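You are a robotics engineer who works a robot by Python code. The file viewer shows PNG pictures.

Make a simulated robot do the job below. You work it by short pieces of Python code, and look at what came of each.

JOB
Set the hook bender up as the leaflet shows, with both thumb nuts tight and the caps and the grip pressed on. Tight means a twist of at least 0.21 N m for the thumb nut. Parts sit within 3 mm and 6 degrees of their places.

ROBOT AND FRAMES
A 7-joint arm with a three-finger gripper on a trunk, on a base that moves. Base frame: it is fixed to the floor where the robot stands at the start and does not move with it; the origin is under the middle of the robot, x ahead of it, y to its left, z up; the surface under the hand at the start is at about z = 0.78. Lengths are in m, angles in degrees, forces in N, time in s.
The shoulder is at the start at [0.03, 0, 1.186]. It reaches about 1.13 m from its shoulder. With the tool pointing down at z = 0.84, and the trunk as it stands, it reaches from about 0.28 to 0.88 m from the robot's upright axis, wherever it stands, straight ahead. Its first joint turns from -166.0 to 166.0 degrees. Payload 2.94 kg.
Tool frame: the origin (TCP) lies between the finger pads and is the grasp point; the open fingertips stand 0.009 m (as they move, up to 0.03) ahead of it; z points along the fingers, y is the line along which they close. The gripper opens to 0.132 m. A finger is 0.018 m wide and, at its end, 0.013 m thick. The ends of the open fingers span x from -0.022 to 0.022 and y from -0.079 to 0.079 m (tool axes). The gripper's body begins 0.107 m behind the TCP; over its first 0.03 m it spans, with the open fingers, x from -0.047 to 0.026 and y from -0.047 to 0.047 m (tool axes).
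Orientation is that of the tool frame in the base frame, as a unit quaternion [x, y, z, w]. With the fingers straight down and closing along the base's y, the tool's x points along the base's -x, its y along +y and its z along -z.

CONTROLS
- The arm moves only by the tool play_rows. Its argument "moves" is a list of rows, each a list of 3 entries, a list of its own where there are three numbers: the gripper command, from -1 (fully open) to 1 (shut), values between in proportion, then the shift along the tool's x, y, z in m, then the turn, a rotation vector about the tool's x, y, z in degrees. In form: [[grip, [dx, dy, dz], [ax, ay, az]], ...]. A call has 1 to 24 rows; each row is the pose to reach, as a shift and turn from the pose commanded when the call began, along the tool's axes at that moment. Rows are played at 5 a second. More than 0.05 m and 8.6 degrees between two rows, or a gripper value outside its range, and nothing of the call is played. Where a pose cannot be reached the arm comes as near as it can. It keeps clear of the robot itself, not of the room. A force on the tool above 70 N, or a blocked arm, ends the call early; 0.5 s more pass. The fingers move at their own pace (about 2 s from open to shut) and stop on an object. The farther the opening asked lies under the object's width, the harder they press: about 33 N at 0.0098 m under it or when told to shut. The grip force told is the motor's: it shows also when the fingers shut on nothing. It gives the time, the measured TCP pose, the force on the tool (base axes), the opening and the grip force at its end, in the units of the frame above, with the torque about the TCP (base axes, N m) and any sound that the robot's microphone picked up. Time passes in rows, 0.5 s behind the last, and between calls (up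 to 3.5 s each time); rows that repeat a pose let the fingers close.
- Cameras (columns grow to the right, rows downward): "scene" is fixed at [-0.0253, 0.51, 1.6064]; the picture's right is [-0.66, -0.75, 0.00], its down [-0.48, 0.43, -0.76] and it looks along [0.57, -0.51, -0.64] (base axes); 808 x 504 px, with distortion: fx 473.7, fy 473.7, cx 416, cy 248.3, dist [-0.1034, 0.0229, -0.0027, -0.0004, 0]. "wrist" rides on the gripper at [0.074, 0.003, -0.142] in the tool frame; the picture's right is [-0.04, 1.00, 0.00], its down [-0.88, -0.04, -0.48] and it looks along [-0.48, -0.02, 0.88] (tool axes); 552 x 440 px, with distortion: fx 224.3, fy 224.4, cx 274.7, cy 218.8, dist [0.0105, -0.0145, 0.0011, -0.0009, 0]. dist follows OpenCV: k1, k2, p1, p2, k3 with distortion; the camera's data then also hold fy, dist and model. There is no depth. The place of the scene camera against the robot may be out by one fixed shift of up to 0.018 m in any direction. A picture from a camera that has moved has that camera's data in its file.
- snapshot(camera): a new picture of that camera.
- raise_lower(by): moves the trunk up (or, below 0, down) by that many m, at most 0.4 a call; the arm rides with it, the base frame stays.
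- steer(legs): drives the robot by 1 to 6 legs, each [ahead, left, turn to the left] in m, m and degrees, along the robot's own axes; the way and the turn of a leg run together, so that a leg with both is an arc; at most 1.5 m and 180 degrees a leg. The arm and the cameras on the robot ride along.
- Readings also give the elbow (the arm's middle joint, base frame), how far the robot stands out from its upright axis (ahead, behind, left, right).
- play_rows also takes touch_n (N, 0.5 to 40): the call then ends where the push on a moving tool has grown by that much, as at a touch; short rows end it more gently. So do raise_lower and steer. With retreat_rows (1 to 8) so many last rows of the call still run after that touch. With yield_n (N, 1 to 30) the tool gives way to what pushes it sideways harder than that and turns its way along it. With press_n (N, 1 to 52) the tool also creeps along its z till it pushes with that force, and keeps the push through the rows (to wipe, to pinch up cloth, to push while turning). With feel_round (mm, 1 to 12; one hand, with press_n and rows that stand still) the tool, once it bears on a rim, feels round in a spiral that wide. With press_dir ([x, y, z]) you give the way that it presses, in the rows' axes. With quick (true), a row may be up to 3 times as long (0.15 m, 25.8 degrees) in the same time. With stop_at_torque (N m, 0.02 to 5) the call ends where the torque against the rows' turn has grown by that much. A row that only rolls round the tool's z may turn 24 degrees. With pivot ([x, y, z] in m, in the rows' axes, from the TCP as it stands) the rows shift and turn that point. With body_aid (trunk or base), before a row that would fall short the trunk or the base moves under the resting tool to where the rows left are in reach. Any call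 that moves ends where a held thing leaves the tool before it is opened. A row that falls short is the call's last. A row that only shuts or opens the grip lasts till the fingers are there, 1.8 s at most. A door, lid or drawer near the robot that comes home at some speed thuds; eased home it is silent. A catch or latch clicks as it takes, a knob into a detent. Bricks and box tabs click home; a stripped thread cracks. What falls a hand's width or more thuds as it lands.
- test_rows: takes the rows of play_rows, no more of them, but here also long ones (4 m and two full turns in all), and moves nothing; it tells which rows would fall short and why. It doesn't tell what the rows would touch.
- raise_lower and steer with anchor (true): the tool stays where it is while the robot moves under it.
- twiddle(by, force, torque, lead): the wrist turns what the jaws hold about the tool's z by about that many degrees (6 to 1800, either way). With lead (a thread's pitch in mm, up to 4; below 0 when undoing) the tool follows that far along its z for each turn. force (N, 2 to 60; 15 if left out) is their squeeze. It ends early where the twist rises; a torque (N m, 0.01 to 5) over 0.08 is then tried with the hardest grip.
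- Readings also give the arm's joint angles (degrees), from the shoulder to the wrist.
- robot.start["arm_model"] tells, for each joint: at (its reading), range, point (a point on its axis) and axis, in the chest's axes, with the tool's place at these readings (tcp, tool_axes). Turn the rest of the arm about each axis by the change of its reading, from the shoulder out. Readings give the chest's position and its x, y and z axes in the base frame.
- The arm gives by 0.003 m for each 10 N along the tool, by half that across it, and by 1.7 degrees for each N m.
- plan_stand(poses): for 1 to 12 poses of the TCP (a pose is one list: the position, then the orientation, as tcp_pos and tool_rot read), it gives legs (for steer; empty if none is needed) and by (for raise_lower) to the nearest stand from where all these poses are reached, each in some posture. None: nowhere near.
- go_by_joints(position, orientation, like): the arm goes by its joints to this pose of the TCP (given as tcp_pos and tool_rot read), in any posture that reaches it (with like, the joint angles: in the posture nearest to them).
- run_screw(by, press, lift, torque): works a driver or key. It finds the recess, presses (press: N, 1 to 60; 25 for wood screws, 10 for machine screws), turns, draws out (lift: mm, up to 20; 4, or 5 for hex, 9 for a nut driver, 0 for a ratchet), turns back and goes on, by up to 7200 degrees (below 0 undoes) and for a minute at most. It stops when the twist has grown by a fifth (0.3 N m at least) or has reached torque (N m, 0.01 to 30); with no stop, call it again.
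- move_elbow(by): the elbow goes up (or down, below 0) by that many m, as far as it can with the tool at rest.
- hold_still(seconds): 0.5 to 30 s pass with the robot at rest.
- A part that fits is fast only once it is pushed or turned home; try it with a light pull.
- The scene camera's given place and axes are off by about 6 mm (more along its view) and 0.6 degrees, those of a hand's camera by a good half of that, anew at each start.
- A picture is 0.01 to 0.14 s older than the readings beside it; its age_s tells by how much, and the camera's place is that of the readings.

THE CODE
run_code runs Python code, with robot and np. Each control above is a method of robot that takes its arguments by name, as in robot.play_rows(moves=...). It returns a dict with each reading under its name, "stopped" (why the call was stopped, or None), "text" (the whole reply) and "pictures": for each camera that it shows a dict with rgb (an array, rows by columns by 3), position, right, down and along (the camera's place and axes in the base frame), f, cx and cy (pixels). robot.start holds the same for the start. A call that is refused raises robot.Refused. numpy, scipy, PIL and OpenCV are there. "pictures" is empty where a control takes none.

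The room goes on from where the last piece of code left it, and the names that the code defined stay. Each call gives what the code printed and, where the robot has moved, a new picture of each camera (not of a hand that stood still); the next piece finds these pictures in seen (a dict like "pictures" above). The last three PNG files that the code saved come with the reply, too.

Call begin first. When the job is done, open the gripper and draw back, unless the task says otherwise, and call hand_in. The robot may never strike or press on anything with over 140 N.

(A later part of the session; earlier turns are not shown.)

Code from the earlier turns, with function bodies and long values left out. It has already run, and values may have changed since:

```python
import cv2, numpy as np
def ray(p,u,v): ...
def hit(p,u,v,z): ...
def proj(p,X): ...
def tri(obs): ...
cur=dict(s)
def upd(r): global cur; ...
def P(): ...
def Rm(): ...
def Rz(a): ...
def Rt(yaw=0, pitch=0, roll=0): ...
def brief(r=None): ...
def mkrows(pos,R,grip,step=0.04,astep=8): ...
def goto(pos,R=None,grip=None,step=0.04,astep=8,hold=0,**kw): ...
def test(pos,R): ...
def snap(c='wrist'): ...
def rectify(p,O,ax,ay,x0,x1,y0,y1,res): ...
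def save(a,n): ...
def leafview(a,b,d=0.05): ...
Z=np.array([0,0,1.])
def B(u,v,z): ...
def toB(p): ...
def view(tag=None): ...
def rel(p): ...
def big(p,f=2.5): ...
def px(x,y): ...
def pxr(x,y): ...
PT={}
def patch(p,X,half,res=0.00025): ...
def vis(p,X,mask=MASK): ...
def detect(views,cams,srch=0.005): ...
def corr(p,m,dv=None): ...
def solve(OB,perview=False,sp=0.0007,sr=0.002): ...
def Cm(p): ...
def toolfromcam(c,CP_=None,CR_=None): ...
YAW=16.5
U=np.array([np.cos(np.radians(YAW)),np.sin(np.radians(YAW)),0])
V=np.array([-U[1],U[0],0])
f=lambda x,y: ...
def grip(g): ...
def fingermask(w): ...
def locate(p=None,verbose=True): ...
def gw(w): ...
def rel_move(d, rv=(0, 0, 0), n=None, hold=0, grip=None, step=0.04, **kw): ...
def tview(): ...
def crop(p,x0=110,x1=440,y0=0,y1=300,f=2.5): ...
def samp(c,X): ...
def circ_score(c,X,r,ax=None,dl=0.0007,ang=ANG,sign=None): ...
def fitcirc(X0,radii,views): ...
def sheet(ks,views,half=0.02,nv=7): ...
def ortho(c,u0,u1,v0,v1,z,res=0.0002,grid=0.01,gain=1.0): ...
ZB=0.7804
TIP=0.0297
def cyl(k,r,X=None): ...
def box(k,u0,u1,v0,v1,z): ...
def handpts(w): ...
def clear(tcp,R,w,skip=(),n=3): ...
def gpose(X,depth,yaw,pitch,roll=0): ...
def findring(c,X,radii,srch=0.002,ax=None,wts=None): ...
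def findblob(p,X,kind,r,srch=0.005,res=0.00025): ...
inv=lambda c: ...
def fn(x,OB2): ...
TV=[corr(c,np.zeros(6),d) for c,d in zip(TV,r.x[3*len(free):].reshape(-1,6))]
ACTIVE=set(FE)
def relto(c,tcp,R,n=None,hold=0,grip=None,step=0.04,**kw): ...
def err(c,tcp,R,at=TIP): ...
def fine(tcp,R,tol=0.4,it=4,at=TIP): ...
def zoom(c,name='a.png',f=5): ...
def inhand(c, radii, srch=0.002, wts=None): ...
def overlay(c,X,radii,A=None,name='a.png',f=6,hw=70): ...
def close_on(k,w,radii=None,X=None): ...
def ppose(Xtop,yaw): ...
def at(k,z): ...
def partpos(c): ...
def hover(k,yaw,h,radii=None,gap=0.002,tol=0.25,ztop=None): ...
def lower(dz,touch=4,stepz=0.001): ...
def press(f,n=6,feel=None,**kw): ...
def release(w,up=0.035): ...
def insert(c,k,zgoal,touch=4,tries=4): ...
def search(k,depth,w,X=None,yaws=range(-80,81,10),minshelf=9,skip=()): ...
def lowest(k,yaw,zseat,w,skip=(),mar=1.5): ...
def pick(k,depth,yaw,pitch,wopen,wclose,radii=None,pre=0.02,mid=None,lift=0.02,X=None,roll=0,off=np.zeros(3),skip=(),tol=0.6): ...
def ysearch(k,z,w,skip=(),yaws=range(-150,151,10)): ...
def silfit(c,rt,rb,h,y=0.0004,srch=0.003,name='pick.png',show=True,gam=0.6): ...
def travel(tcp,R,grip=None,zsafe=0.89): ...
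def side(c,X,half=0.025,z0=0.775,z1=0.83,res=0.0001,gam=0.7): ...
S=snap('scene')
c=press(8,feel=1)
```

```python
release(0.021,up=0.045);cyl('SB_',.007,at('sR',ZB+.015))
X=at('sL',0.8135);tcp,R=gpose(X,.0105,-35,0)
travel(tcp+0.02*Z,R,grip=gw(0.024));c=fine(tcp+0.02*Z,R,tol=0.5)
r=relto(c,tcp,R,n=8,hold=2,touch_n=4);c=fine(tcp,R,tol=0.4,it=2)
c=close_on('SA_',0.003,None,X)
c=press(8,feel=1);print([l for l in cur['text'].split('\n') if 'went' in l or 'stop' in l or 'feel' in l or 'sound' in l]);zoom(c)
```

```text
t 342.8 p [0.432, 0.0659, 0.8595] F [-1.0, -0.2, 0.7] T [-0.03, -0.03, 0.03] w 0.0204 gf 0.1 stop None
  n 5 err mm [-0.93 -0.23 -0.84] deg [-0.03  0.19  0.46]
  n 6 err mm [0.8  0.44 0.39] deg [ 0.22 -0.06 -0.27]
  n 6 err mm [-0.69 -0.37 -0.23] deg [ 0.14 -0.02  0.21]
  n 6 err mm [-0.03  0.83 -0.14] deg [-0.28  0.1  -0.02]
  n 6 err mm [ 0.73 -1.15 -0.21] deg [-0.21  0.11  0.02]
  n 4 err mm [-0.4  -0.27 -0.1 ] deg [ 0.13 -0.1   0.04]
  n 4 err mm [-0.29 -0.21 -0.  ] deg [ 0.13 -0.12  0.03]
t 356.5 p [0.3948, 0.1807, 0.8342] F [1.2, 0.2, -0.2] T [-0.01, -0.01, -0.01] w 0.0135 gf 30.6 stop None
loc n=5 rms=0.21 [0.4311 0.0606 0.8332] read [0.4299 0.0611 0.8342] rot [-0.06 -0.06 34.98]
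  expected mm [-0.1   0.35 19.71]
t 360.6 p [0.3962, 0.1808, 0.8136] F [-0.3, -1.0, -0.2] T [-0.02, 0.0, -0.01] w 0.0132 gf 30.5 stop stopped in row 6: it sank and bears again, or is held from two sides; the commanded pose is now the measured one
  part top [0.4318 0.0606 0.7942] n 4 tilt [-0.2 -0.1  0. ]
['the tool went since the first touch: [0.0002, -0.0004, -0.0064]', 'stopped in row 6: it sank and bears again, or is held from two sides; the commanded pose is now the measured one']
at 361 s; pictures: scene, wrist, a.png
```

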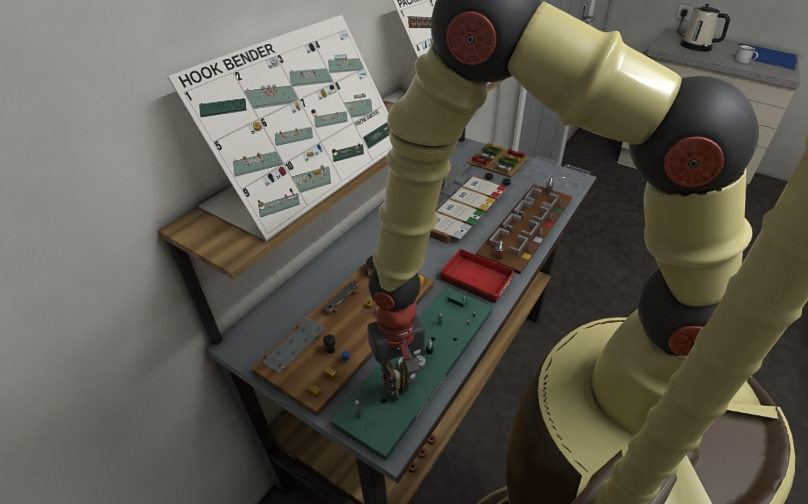

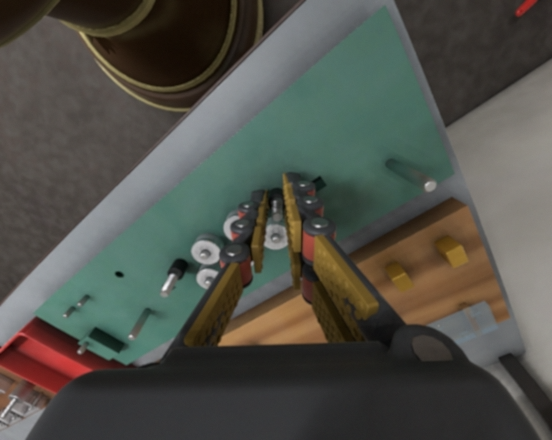

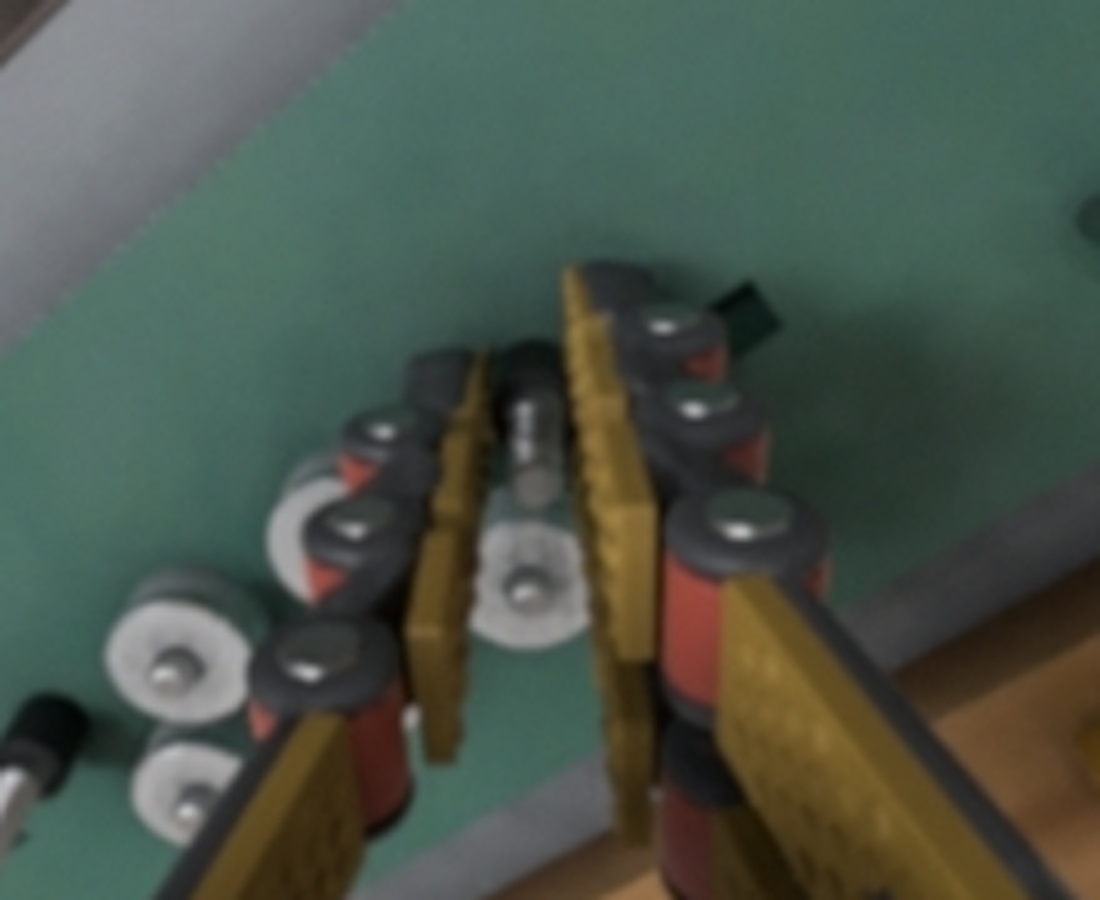

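```python
release(0.021,up=0.045);cyl('SA_',.007,at('sL',ZB+.015))
travel(B(0.48,0.03,0.89),Rt(YAW),grip=-1);c=locate()
save(np.hstack([side(c,PT['sL']),side(c,PT['sR'])]),'c.png')
CV=[]
for (u,v,z,yw,pt) in [(0.60,0.07,0.88,0,20),(0.72,0.09,0.86,0,35),(0.72,0.09,0.875,0,58),(0.70,0.14,0.86,40,40),(0.70,0.03,0.86,-30,35)]:
    r=goto(B(u,v,z),Rt(YAW+yw,pt),hold=3)
    if r['stopped']: break
    CV.append(locate())
CV=CV[1:]
save(np.vstack([np.hstack([crop(CV[0],y1=220,x0=100,x1=450),crop(CV[1],y1=220,x0=100,x1=450)]),np.hstack([crop(CV[2],y1=220,x0=100,x1=450),crop(CV[3],y1=220,x0=100,x1=450)])]),'a.png')
```

```text
t 363.6 p [0.3958, 0.1797, 0.8585] F [0.5, -0.2, 0.4] T [0.0, 0.02, 0.01] w 0.0212 gf 0.0 stop None
loc n=11 rms=0.14 [0.4788 0.0312 0.8909] read [0.4791 0.0296 0.8917] rot [ 0.27 -0.19  0.  ]
loc n=3 rms=0.07 [0.5998 0.0723 0.8787] read [0.5997 0.0721 0.8781] rot [ -0.21 -19.64  -0.09]
loc n=0 rms=0.00 [0.7221 0.0877 0.8597] read [0.722  0.0878 0.8592] rot [  0.19 -34.96   0.04]
loc n=0 rms=0.00 [0.7203 0.0911 0.876 ] read [0.7196 0.0911 0.876 ] rot [  0.11 -58.03  -0.08]
loc n=0 rms=0.00 [0.7171 0.0977 0.8753] read [0.7167 0.0984 0.8751] rot [ -0.94 -56.21  -3.53]
loc n=2 rms=0.04 [0.7002 0.0289 0.8599] read [0.6998 0.0291 0.8605] rot [  9.05 -34.32  28.89]
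at 376 s; pictures: scene, wrist, c.png, a.png
```

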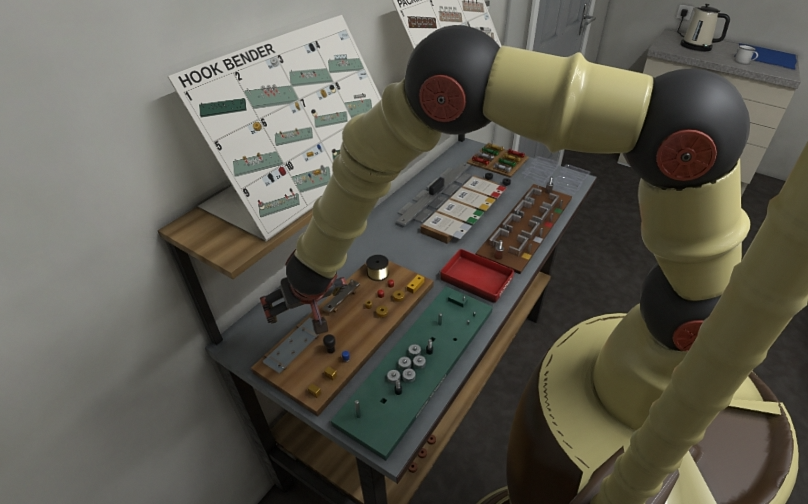

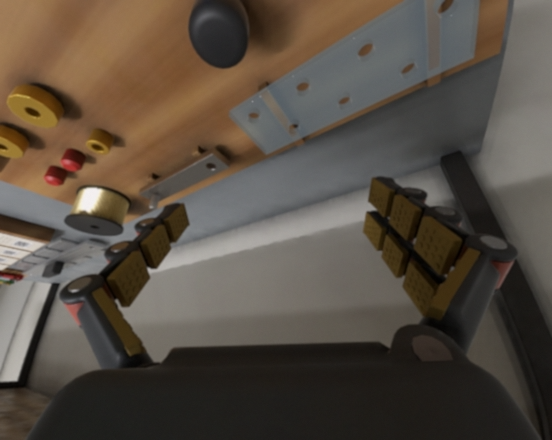

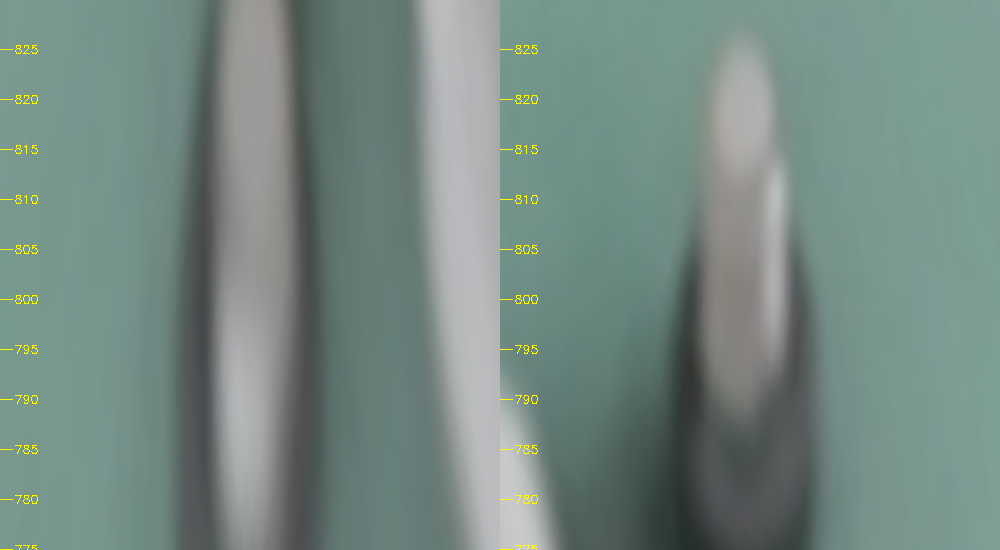

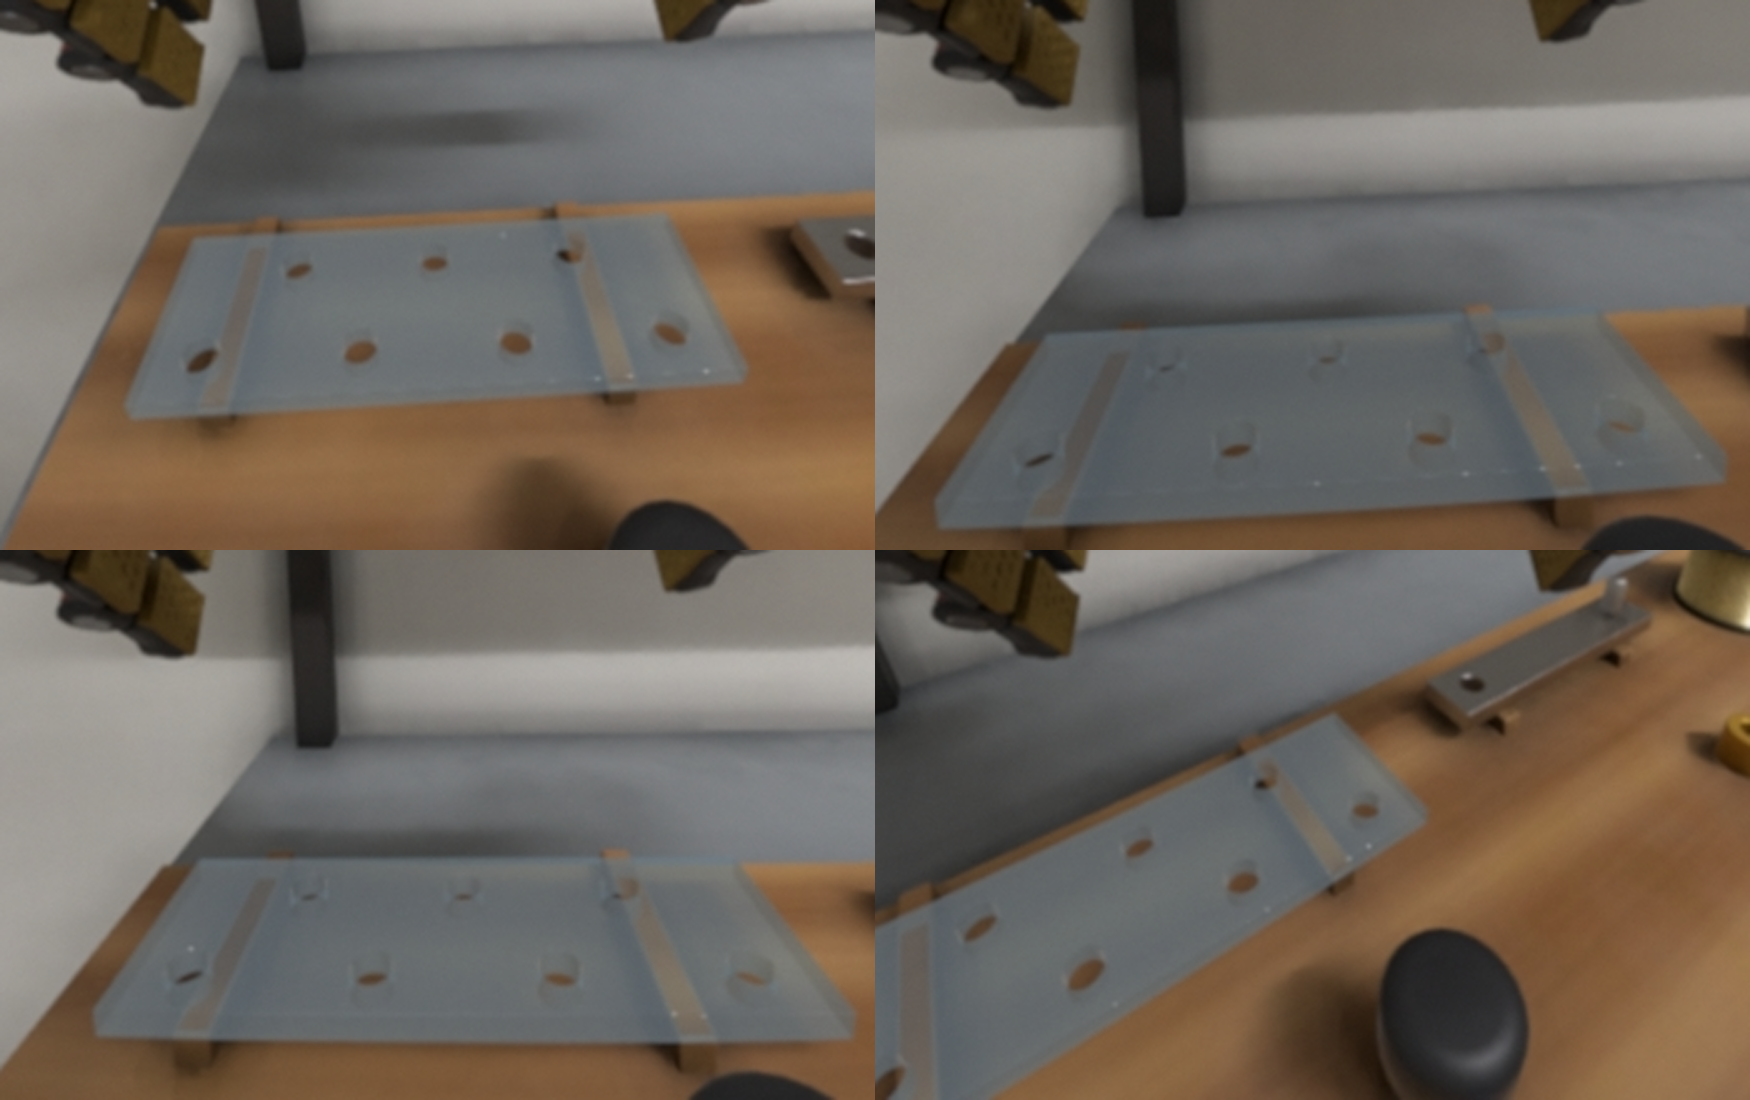

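```python
def lens(c,X,half=0.0065,ax=None):
    a,b=(U,V) if ax is None else ax
    g=np.arange(-half,half+1e-6,0.00025);xx,yy=np.meshgrid(g,g);Q=X+xx.reshape(-1,1)*a+yy.reshape(-1,1)*b
    I=samp(c,Q);f=(I[:,0]-I[:,2]);rr=np.hypot(xx,yy).ravel();bg=np.median(f[(rr>0.005)&(rr<0.0065)])
    f=np.clip(f-bg,0,None)*(rr<0.0055);f=np.clip(f-0.4*f.max(),0,None)
    return (Q*f[:,None]).sum(0)/f.sum()
for (u,v) in[(.668,.110),(.668,.070),(.668,.030),(.693,.130),(.693,.090)]:
    X=B(u,v,.791)
    for it in range(3):
        ob=[(c,*proj(c,lens(c,X))[0]) for c in [TV[1],TV[2],CV[0],CV[3]] if vis(c,X)]
        X,e=tri(ob)
    print(toB(X),np.abs(e).max(),len(ob))
cp=lambda X,Y:(449-((X+.5)/2.5-.5),219-((Y+.5)/2.5-.5))
print('front-left bottom',toB(tri([(CV[0],*cp(131,419)),(CV[1],*cp(938-875,529)),(CV[2],*cp(97,1036-550))])[0]))
print('front-left top',toB(tri([(CV[0],*cp(126,407)),(CV[1],*cp(935-875,501)),(CV[2],*cp(95,1012-550))])[0]))
print('back-left top',toB(tri([(CV[0],*cp(194,238)),(CV[1],*cp(1045-875,334)),(CV[2],*cp(200,858-550))])[0]))
print('back-right top',toB(tri([(CV[0],*cp(670,215)),(CV[1],*cp(1605-875,312)),(CV[3],*cp(1337-875,714-550))])[0]))
def front(c,u,v0,v1,z0,z1,res=0.0001):
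    im=rectify(c,U*u,-V,Z,-v1,-v0,z0,z1,res)
    for z in np.arange(np.ceil(z0*500)/500,z1,0.002):
        j=int((z1-z)/res);cv2.line(im,(0,j),(12,j),(255,255,0),1);cv2.putText(im,'%d'%round(z*1e3),(14,j+4),0,0.4,(255,255,0),1)
    return im
save(np.vstack([front(c,.655,0.01,0.17,.775,.80) for c in CV]),'a.png')
```

```text
[0.6701 0.1106 0.7907] 0.6 4
[0.6701 0.0707 0.7908] 0.4 4
[0.67   0.0306 0.7914] 0.4 4
[0.6952 0.1306 0.7904] 0.6 4
[0.6948 0.0907 0.791 ] 0.3 4
front-left bottom [0.657  0.1631 0.7904]
front-left top [0.6563 0.1623 0.7966]
back-left top [0.703  0.1628 0.7968]
back-right top [0.7058 0.0156 0.7935]
at 376 s; pictures: a.png
```

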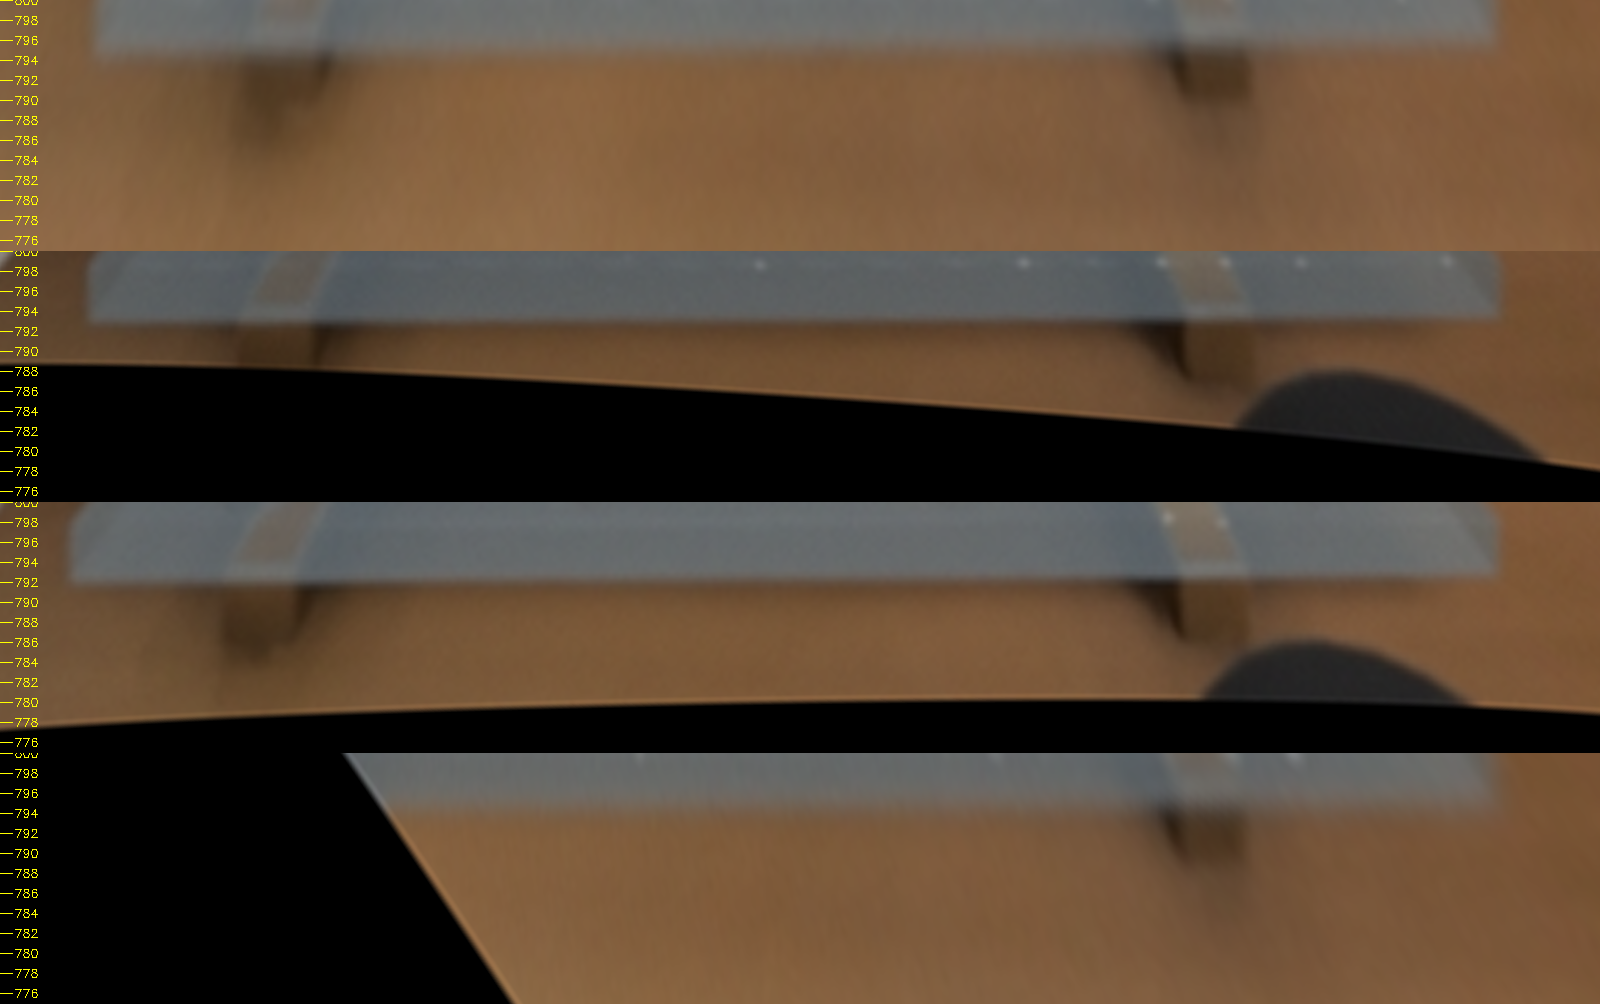

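```python
_upd=upd
def upd(r):
    global cur
    cur=r
    for l in r['text'].split('\n'):
        if any(w in l for w in('short','sound','heard','microphone','click','thud')): print('  !!',l[:200])
    return r
box('cover',.6595,.7055,.0176,.1636,.794);box('rail1',.66,.712,.139,.146,.788);box('rail2',.66,.712,.042,.049,.788)
R=Rt(YAW,27);corner=np.array([.022,.0085,TIP])
def cpose(u,z): return B(u,.0906,z)-R@corner
for u,z in((.715,.80),(.715,.7885),(.69,.7885)): print(clear(cpose(u,z),R,.004))
goto(B(0.69,0.06,0.87),R,grip=gw(0.004),hold=8)
goto(cpose(.716,.803),R,hold=3);c=locate();print(toB(c['t']+c['R']@corner))
r=relto(c,cpose(.716,.789),R,n=7,hold=2,touch_n=3);brief();c=locate();print(toB(c['t']+c['R']@corner))
save(big(c),'a.png')
```

```text
([(11.2, 'cover'), (29.3, 'rail2'), (43.3, 'rail1')], 'floor', 19.6, 'shelf', 14.5)
([(6.0, 'cover'), (23.4, 'rail2'), (38.6, 'rail1')], 'floor', 8.1, 'shelf', 19.7)
([(-5.5, 'cover'), (19.2, 'rail2'), (38.6, 'rail1')], 'floor', 8.1, 'shelf', 42.0)
loc n=0 rms=0.00 [0.7224 0.0813 0.8418] read [0.7226 0.0817 0.8421] rot [ -0.52 -26.92   0.11]
[0.7163 0.0901 0.8055]
t 382.4 p [0.6685, 0.2836, 0.8235] F [0.1, 0.1, -0.8] T [0.03, 0.04, -0.02] w 0.0036 gf 0.0 stop None
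loc n=0 rms=0.00 [0.7224 0.0816 0.8233] read [0.7215 0.0821 0.8235] rot [  0.1  -27.11  -0.06]
[0.7163 0.09   0.7868]
at 382 s; pictures: scene, wrist, a.png
```

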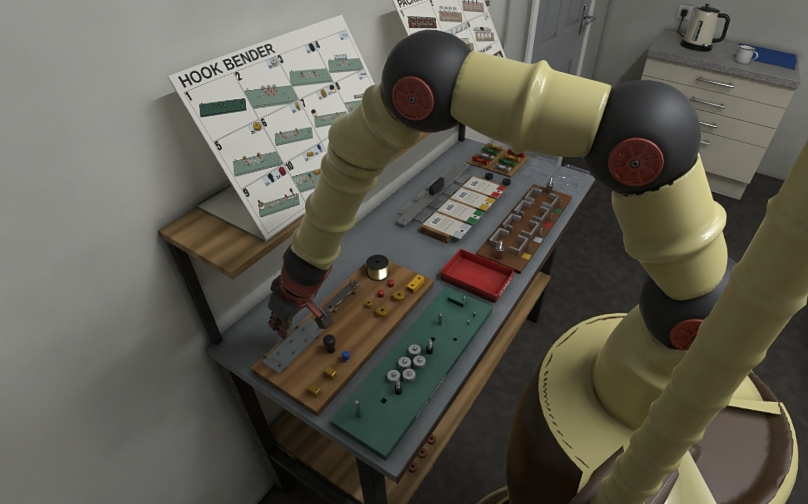

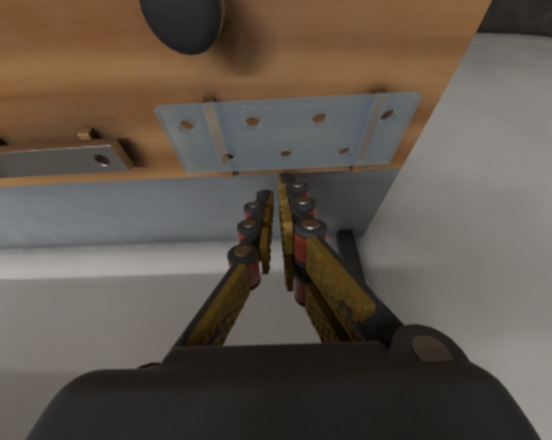

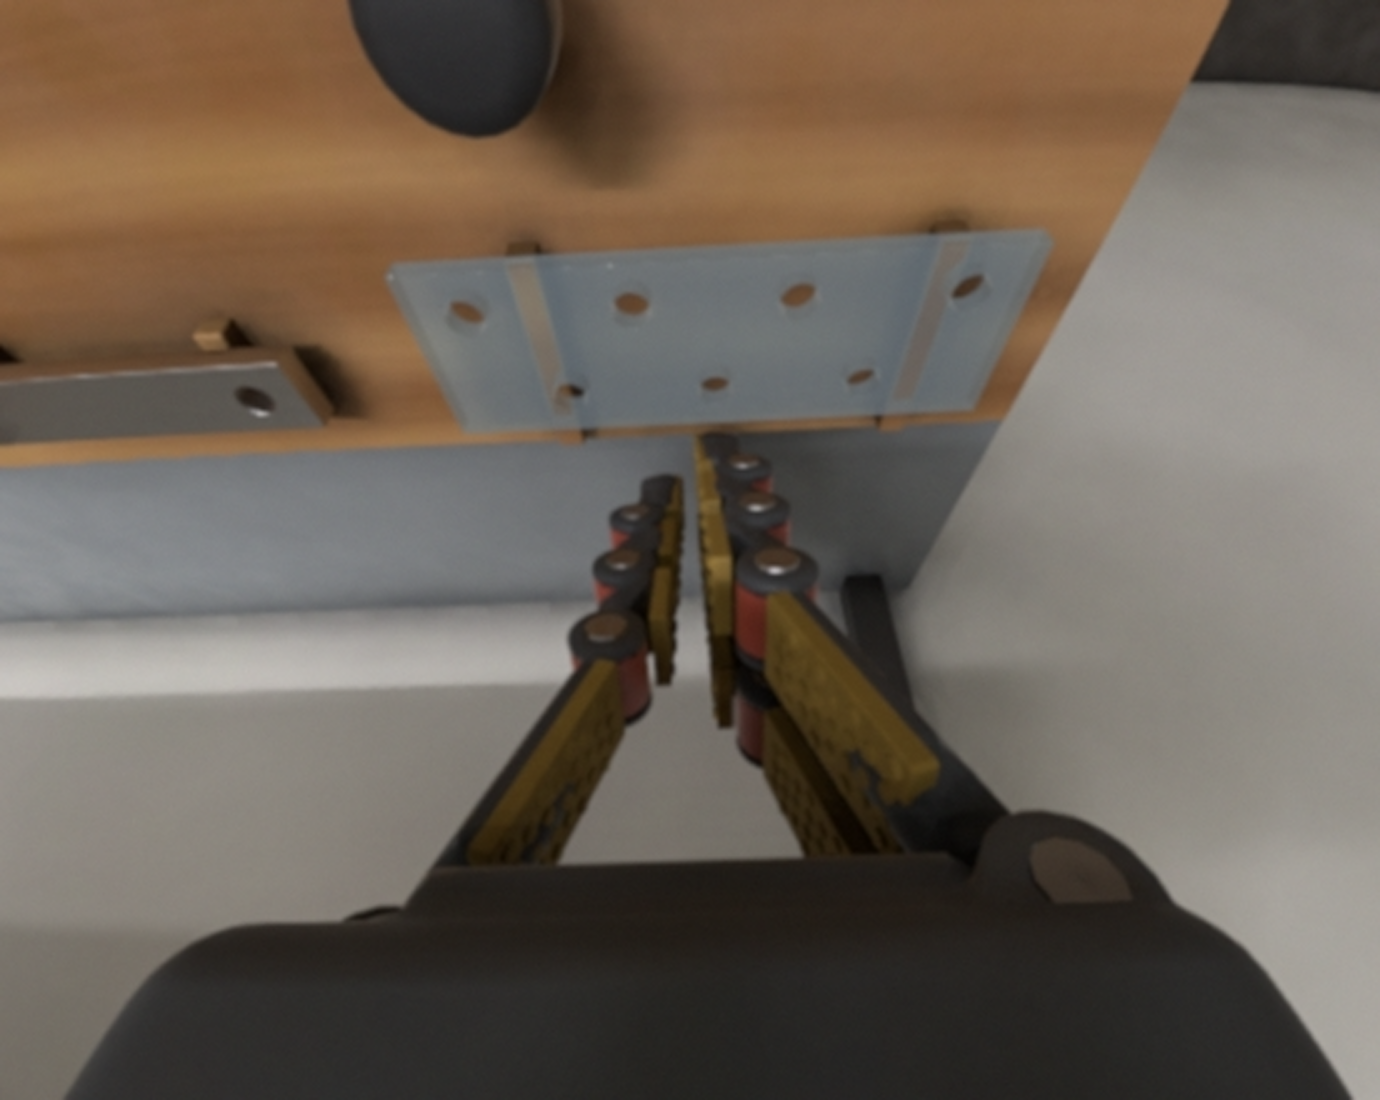

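```python
HOLES=np.array([(-.0125,.06),(-.0125,.02),(-.0125,-.02),(-.0125,-.06),(.0125,.04),(.0125,0),(.0125,-.04)])
def coverpose(c,u,v,z=.791,use=(1,2,3,4,5),it=3):
    th=0
    for i in range(it):
        Rr=np.array([[np.cos(th),-np.sin(th)],[np.sin(th),np.cos(th)]]);A=[];Bq=[]
        for j in use:
            q=Rr@HOLES[j]+[u,v];X=B(q[0],q[1],z)
            if vis(c,X,fingermask(cur['gripper_width'])): A.append(HOLES[j]);Bq.append(toB(lens(c,X))[:2])
        A=np.array(A);Bq=np.array(Bq);a=A-A.mean(0);b=Bq-Bq.mean(0)
        th=np.arctan2((a[:,0]*b[:,1]-a[:,1]*b[:,0]).sum(),(a*b).sum());Rr=np.array([[np.cos(th),-np.sin(th)],[np.sin(th),np.cos(th)]])
        u,v=Bq.mean(0)-Rr@A.mean(0)
    print('cover',round(u,4),round(v,4),'yaw',round(np.degrees(th),2),'res',np.round(np.abs(A@Rr.T+[u,v]-Bq).max()*1e3,2),len(A));return u,v,th
coverpose(c,.6825,.0906)
r=rel_move(-0.020*U+0.001*Z,n=10,hold=2,touch_n=5);brief();c=locate();print(toB(c['t']+c['R']@corner))
cu,cv,cth=coverpose(c,.6695,.0906)
save(ortho(c,0.60,0.725,0.0,0.19,0.791,res=0.00015),'a.png')
```

```text
cover 0.6834 0.0901 yaw 0.23 res 0.22 5
t 385.0 p [0.6483, 0.2777, 0.8239] F [0.2, -0.1, 0.3] T [0.01, 0.05, -0.01] w 0.0036 gf 0.0 stop None
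loc n=0 rms=0.00 [0.7003 0.0826 0.8239] read [0.7005 0.0821 0.8239] rot [  0.04 -27.11  -0.03]
[0.6942 0.0911 0.7874]
cover 0.6672 0.0907 yaw 0.1 res 0.28 5
at 385 s; pictures: scene, wrist, a.png
```

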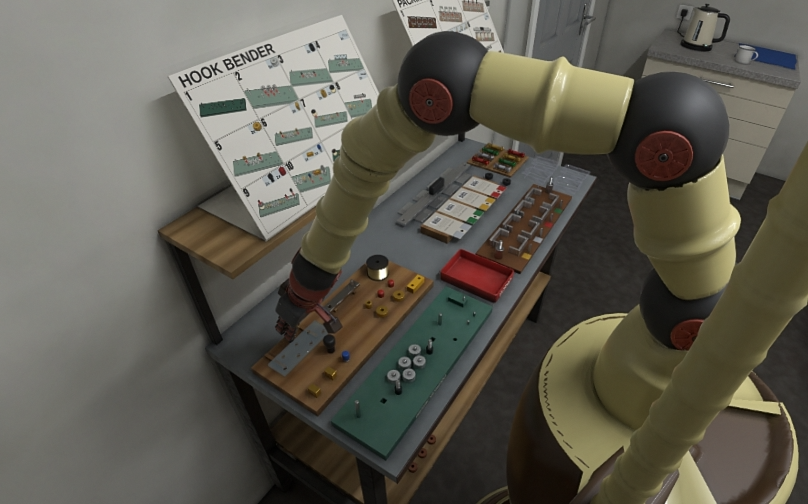

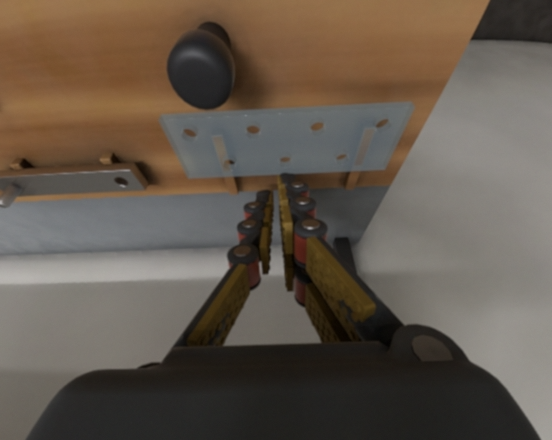

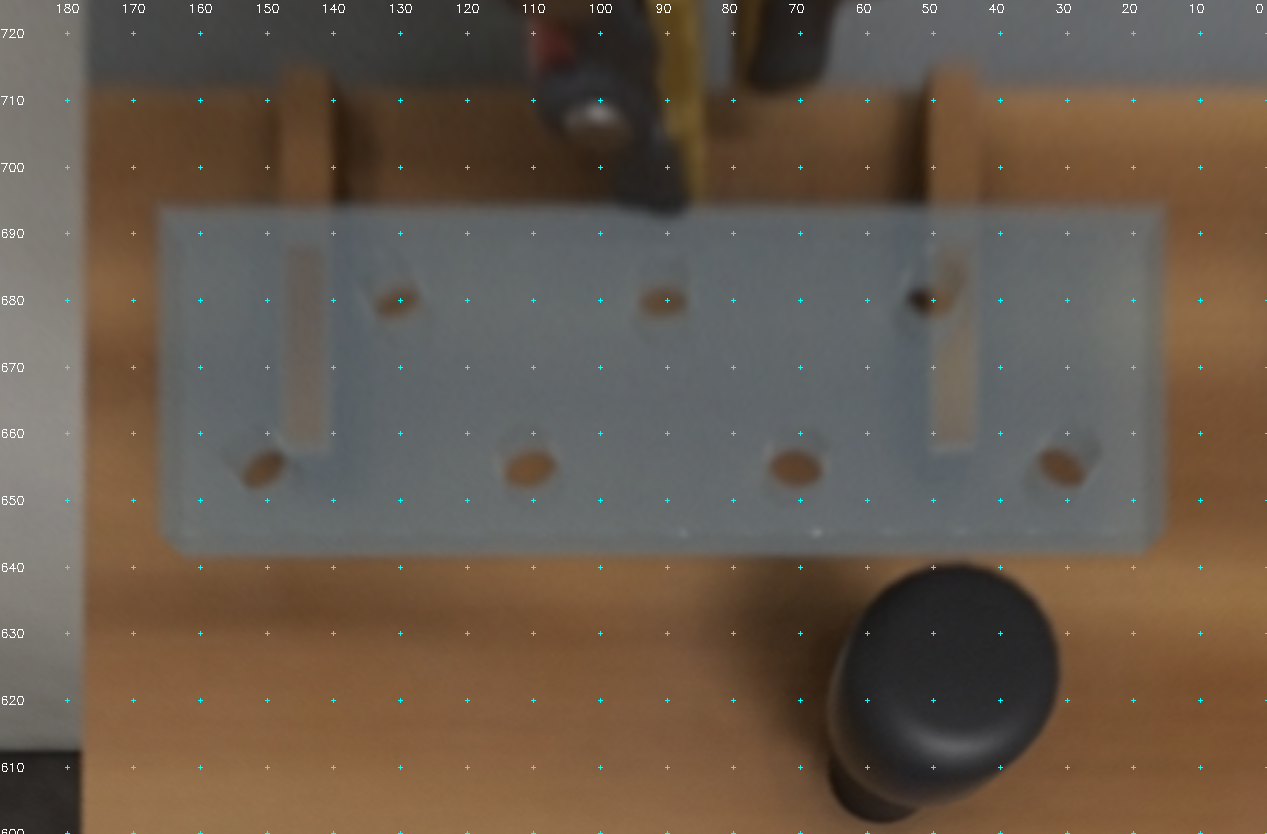

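```python
r=rel_move(-0.004*U,n=4,hold=2,touch_n=5);c=locate();cu,cv,cth=coverpose(c,.6632,.0906)
rel_move(0.004*U+0.002*Z,n=2);rel_move(-Rm()[:,2]*0.04,n=4);c=locate();cu,cv,cth=coverpose(c,cu,cv)
box('cover',cu-.024,cu+.024,cv-.074,cv+.074,.794);box('rail1',.6585,.712,.139,.147,.788);box('rail2',.6585,.712,.043,.051,.788)
for ro in(8,9,10):
    R=Rt(YAW-90,0,-ro);tcp=B(cu,cv,0.7868)-R[:,2]*TIP
    print(ro,toB(R[:,2]),clear(tcp,R,.056,skip=['cover']),[toB(tcp+R@np.array([0,s*.024,TIP]))[2].round(4) for s in(-1,1)])
```

```text
loc n=0 rms=0.00 [0.6969 0.0821 0.8246] read [0.6964 0.0822 0.8245] rot [ -0.01 -27.13  -0.02]
cover 0.6646 0.0904 yaw 0.06 res 0.49 5
loc n=0 rms=0.00 [0.683  0.0827 0.8622] read [0.6833 0.0837 0.8624] rot [  0.01 -27.06  -0.03]
cover 0.665 0.091 yaw 0.08 res 0.15 5
8 [ 0.1392  0.     -0.9903] ([(13.5, 'grip'), (18.2, 'rail2'), (26.1, 'rail1')], 'floor', 0.7, 'shelf', -3.6) [np.float64(0.7835), np.float64(0.7901)]
9 [ 0.1564  0.     -0.9877] ([(13.5, 'grip'), (18.3, 'rail2'), (26.2, 'rail1')], 'floor', -0.0, 'shelf', 1.5) [np.float64(0.783), np.float64(0.7906)]
10 [ 0.1736  0.     -0.9848] ([(13.5, 'grip'), (18.4, 'rail2'), (26.3, 'rail1')], 'floor', -0.7, 'shelf', 6.7) [np.float64(0.7826), np.float64(0.791)]
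at 389 s; pictures: scene, wrist
```

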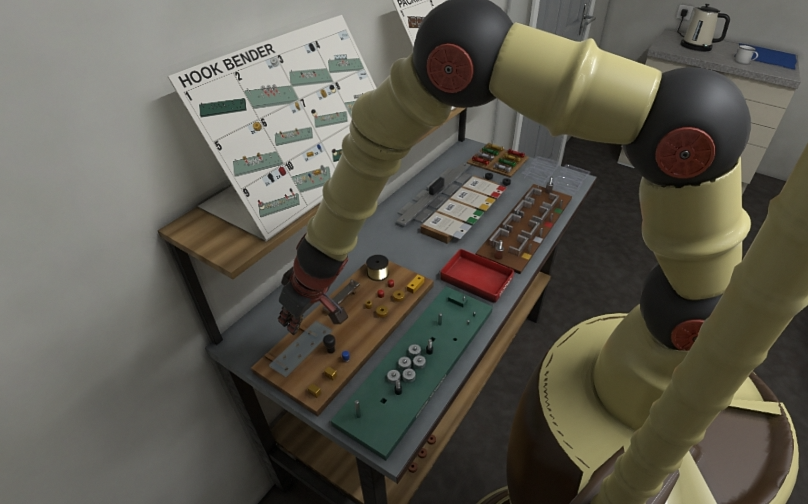

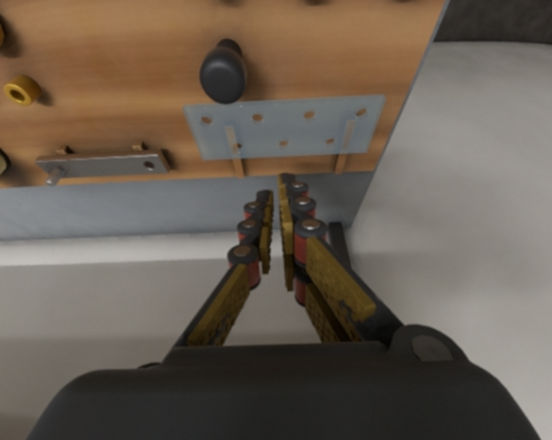

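```python
goto(B(0.56,0.09,0.90),Rt(YAW,5),grip=gw(0.062))
R=Rt(YAW-90,0,-9.2);tcp=B(0.663,0.091,0.7875)-R[:,2]*TIP
print(test(B(0.56,0.09,0.89),R))
goto(B(0.56,0.091,0.88),R)
for d in(0.055,0.03,0.015,0): print(clear(tcp-R[:,2]*d,R,.060,skip=['cover']))
goto(tcp-R[:,2]*0.055-0.01*U,R,hold=1);brief()
c=locate();r=relto(c,tcp-R[:,2]*0.018,R,n=6,hold=2,touch_n=4,grip=gw(0.058));brief()
c=fine(tcp-R[:,2]*0.018,R,tol=0.7,it=2);print(cur['joint angles'],cur['elbow'])
coverpose(c,cu,cv,use=(0,1,2,3,4,5,6))
save(big(c),'a.png')
```

```text
every row is in reach
([(17.4, 'grip'), (47.9, 'GA'), (53.1, 'blue')], 'floor', 54.5, 'shelf', 2.3)
([(13.5, 'grip'), (36.5, 'GA'), (38.4, 'rail2')], 'floor', 29.8, 'shelf', 6.1)
([(13.5, 'grip'), (26.2, 'rail2'), (32.2, 'GA')], 'floor', 15.0, 'shelf', 5.5)
([(13.5, 'grip'), (18.5, 'rail2'), (26.4, 'rail1')], 'floor', 0.2, 'shelf', 4.6)
t 395.2 p [0.5887, 0.2705, 0.8698] F [0.5, -1.0, 0.5] T [0.0, -0.03, -0.02] w 0.0625 gf 0.0 stop None
loc n=4 rms=0.10 [0.6416 0.092  0.8707] read [0.6413 0.0922 0.8698] rot [-7.17 -7.19 89.75]
t 397.3 p [0.6022, 0.2713, 0.8351] F [0.1, -0.6, 0.7] T [-0.02, -0.01, 0.01] w 0.0582 gf 0.0 stop None
  n 3 err mm [-0.89  0.32  1.82] deg [-0.11  0.15  0.12]
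  n 2 err mm [ 0.25 -1.38 -0.39] deg [ 0.2  -0.16 -0.04]
  n 2 err mm [-0.86  0.31 -0.69] deg [ 0.2  -0.11  0.07]
[-26.1, 53.2, -5.1, 107.3, -5.3, 15.1, 104.6] [0.367, 0.1634, 1.4618]
cover 0.6639 0.09 yaw -0.07 res 0.87 7
at 399 s; pictures: scene, wrist, a.png
```

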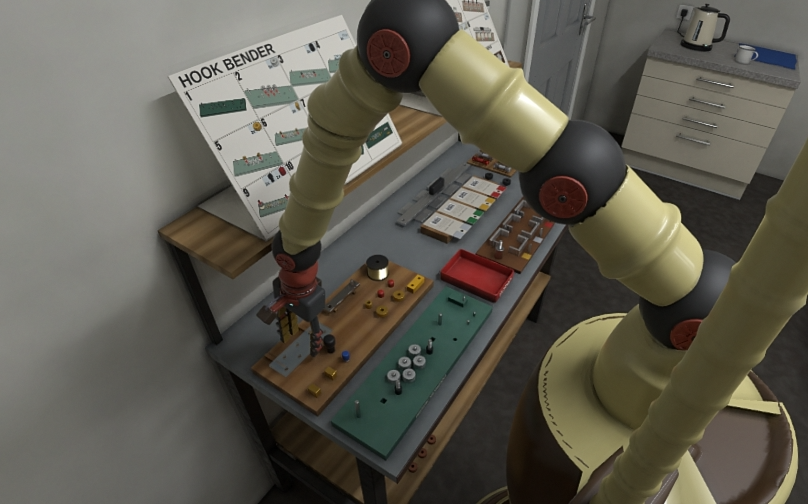

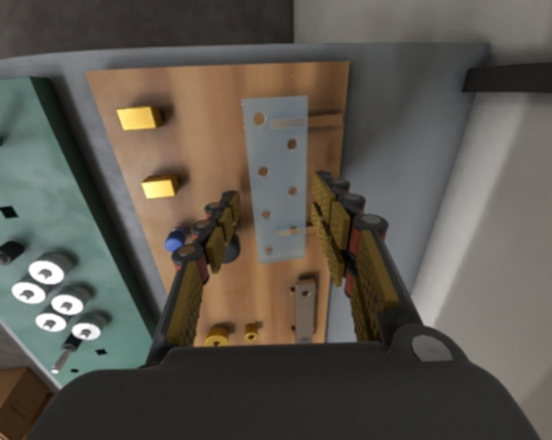

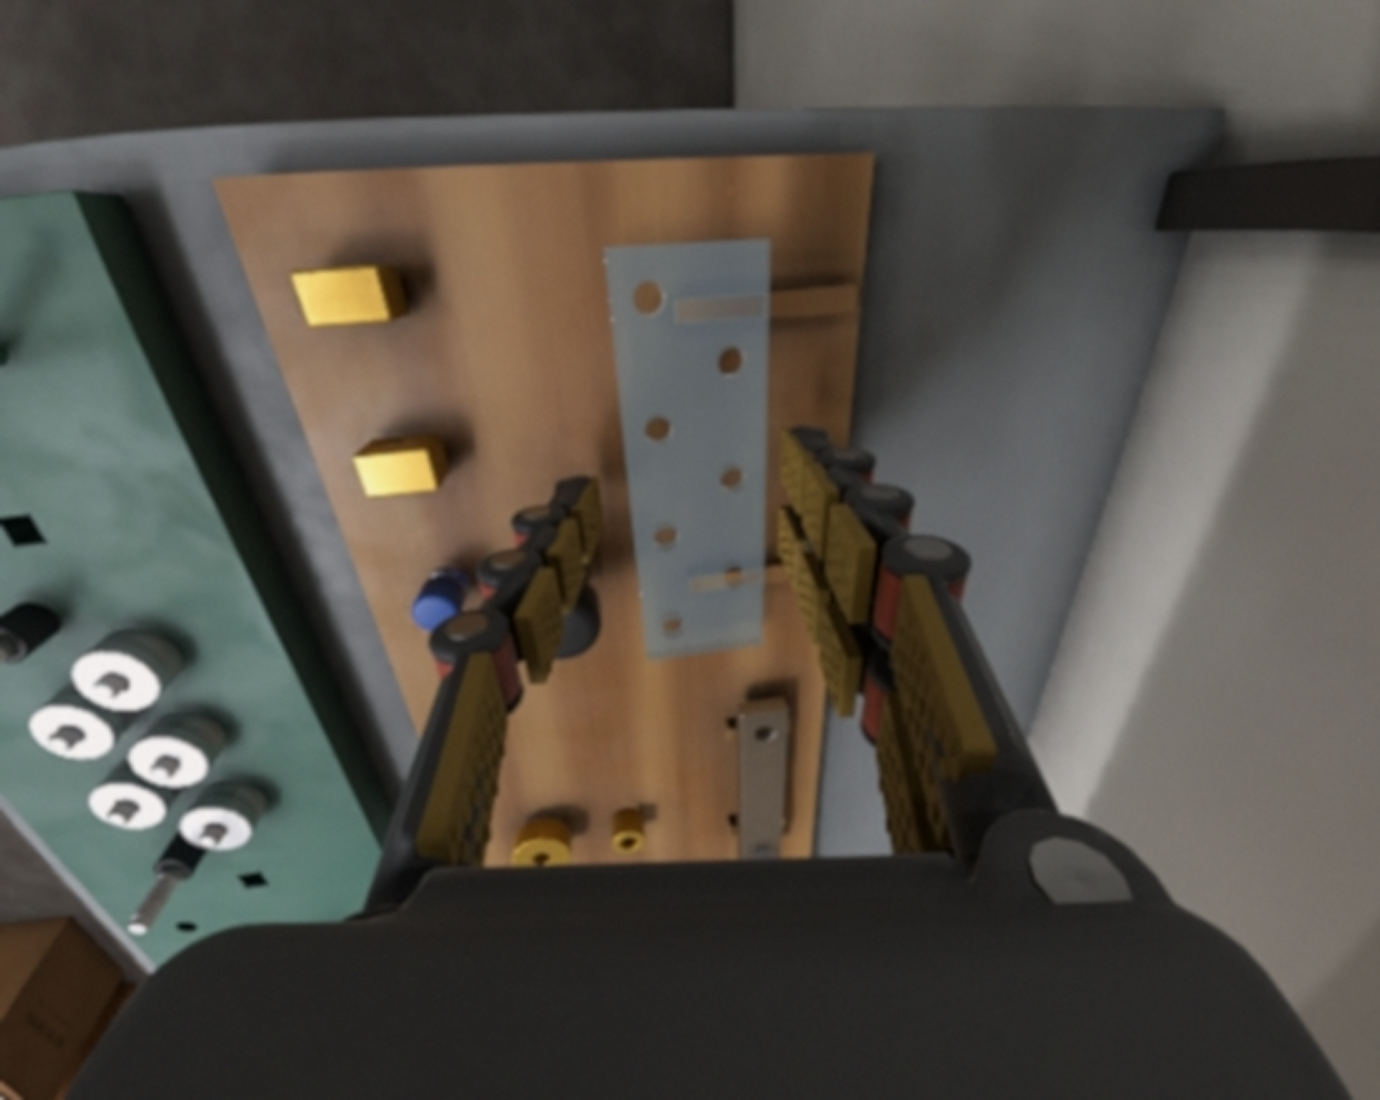

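```python
r=relto(c,tcp+R[:,2]*0.004+0.0005*U,R,n=20,hold=1,touch_n=2.5);brief()
c=locate();print(err(c,tcp,R),[toB(c['t']+c['R']@np.array([0,s*.024,TIP])).round(4) for s in(-1,1)])
coverpose(c,cu,cv,use=(0,1,2,3,4,5));zoom(c,'b.png',4)
```

```text
t 403.5 p [0.6076, 0.2748, 0.8135] F [-0.9, 0.4, 2.7] T [-0.06, 0.1, 0.05] w 0.0582 gf 0.5 stop None
loc n=0 rms=0.00 [0.6593 0.0912 0.8138] read [0.6606 0.0909 0.8135] rot [-6.73 -6.94 89.79]
(array([ 0.7502,  0.1649, -3.0616]), array([-0.2653,  0.4377,  0.015 ])) [array([0.64  , 0.0912, 0.7808]), array([0.6875, 0.0912, 0.7881])]
cover 0.6643 0.0902 yaw -0.01 res 0.15 6
at 404 s; pictures: scene, wrist, b.png
```

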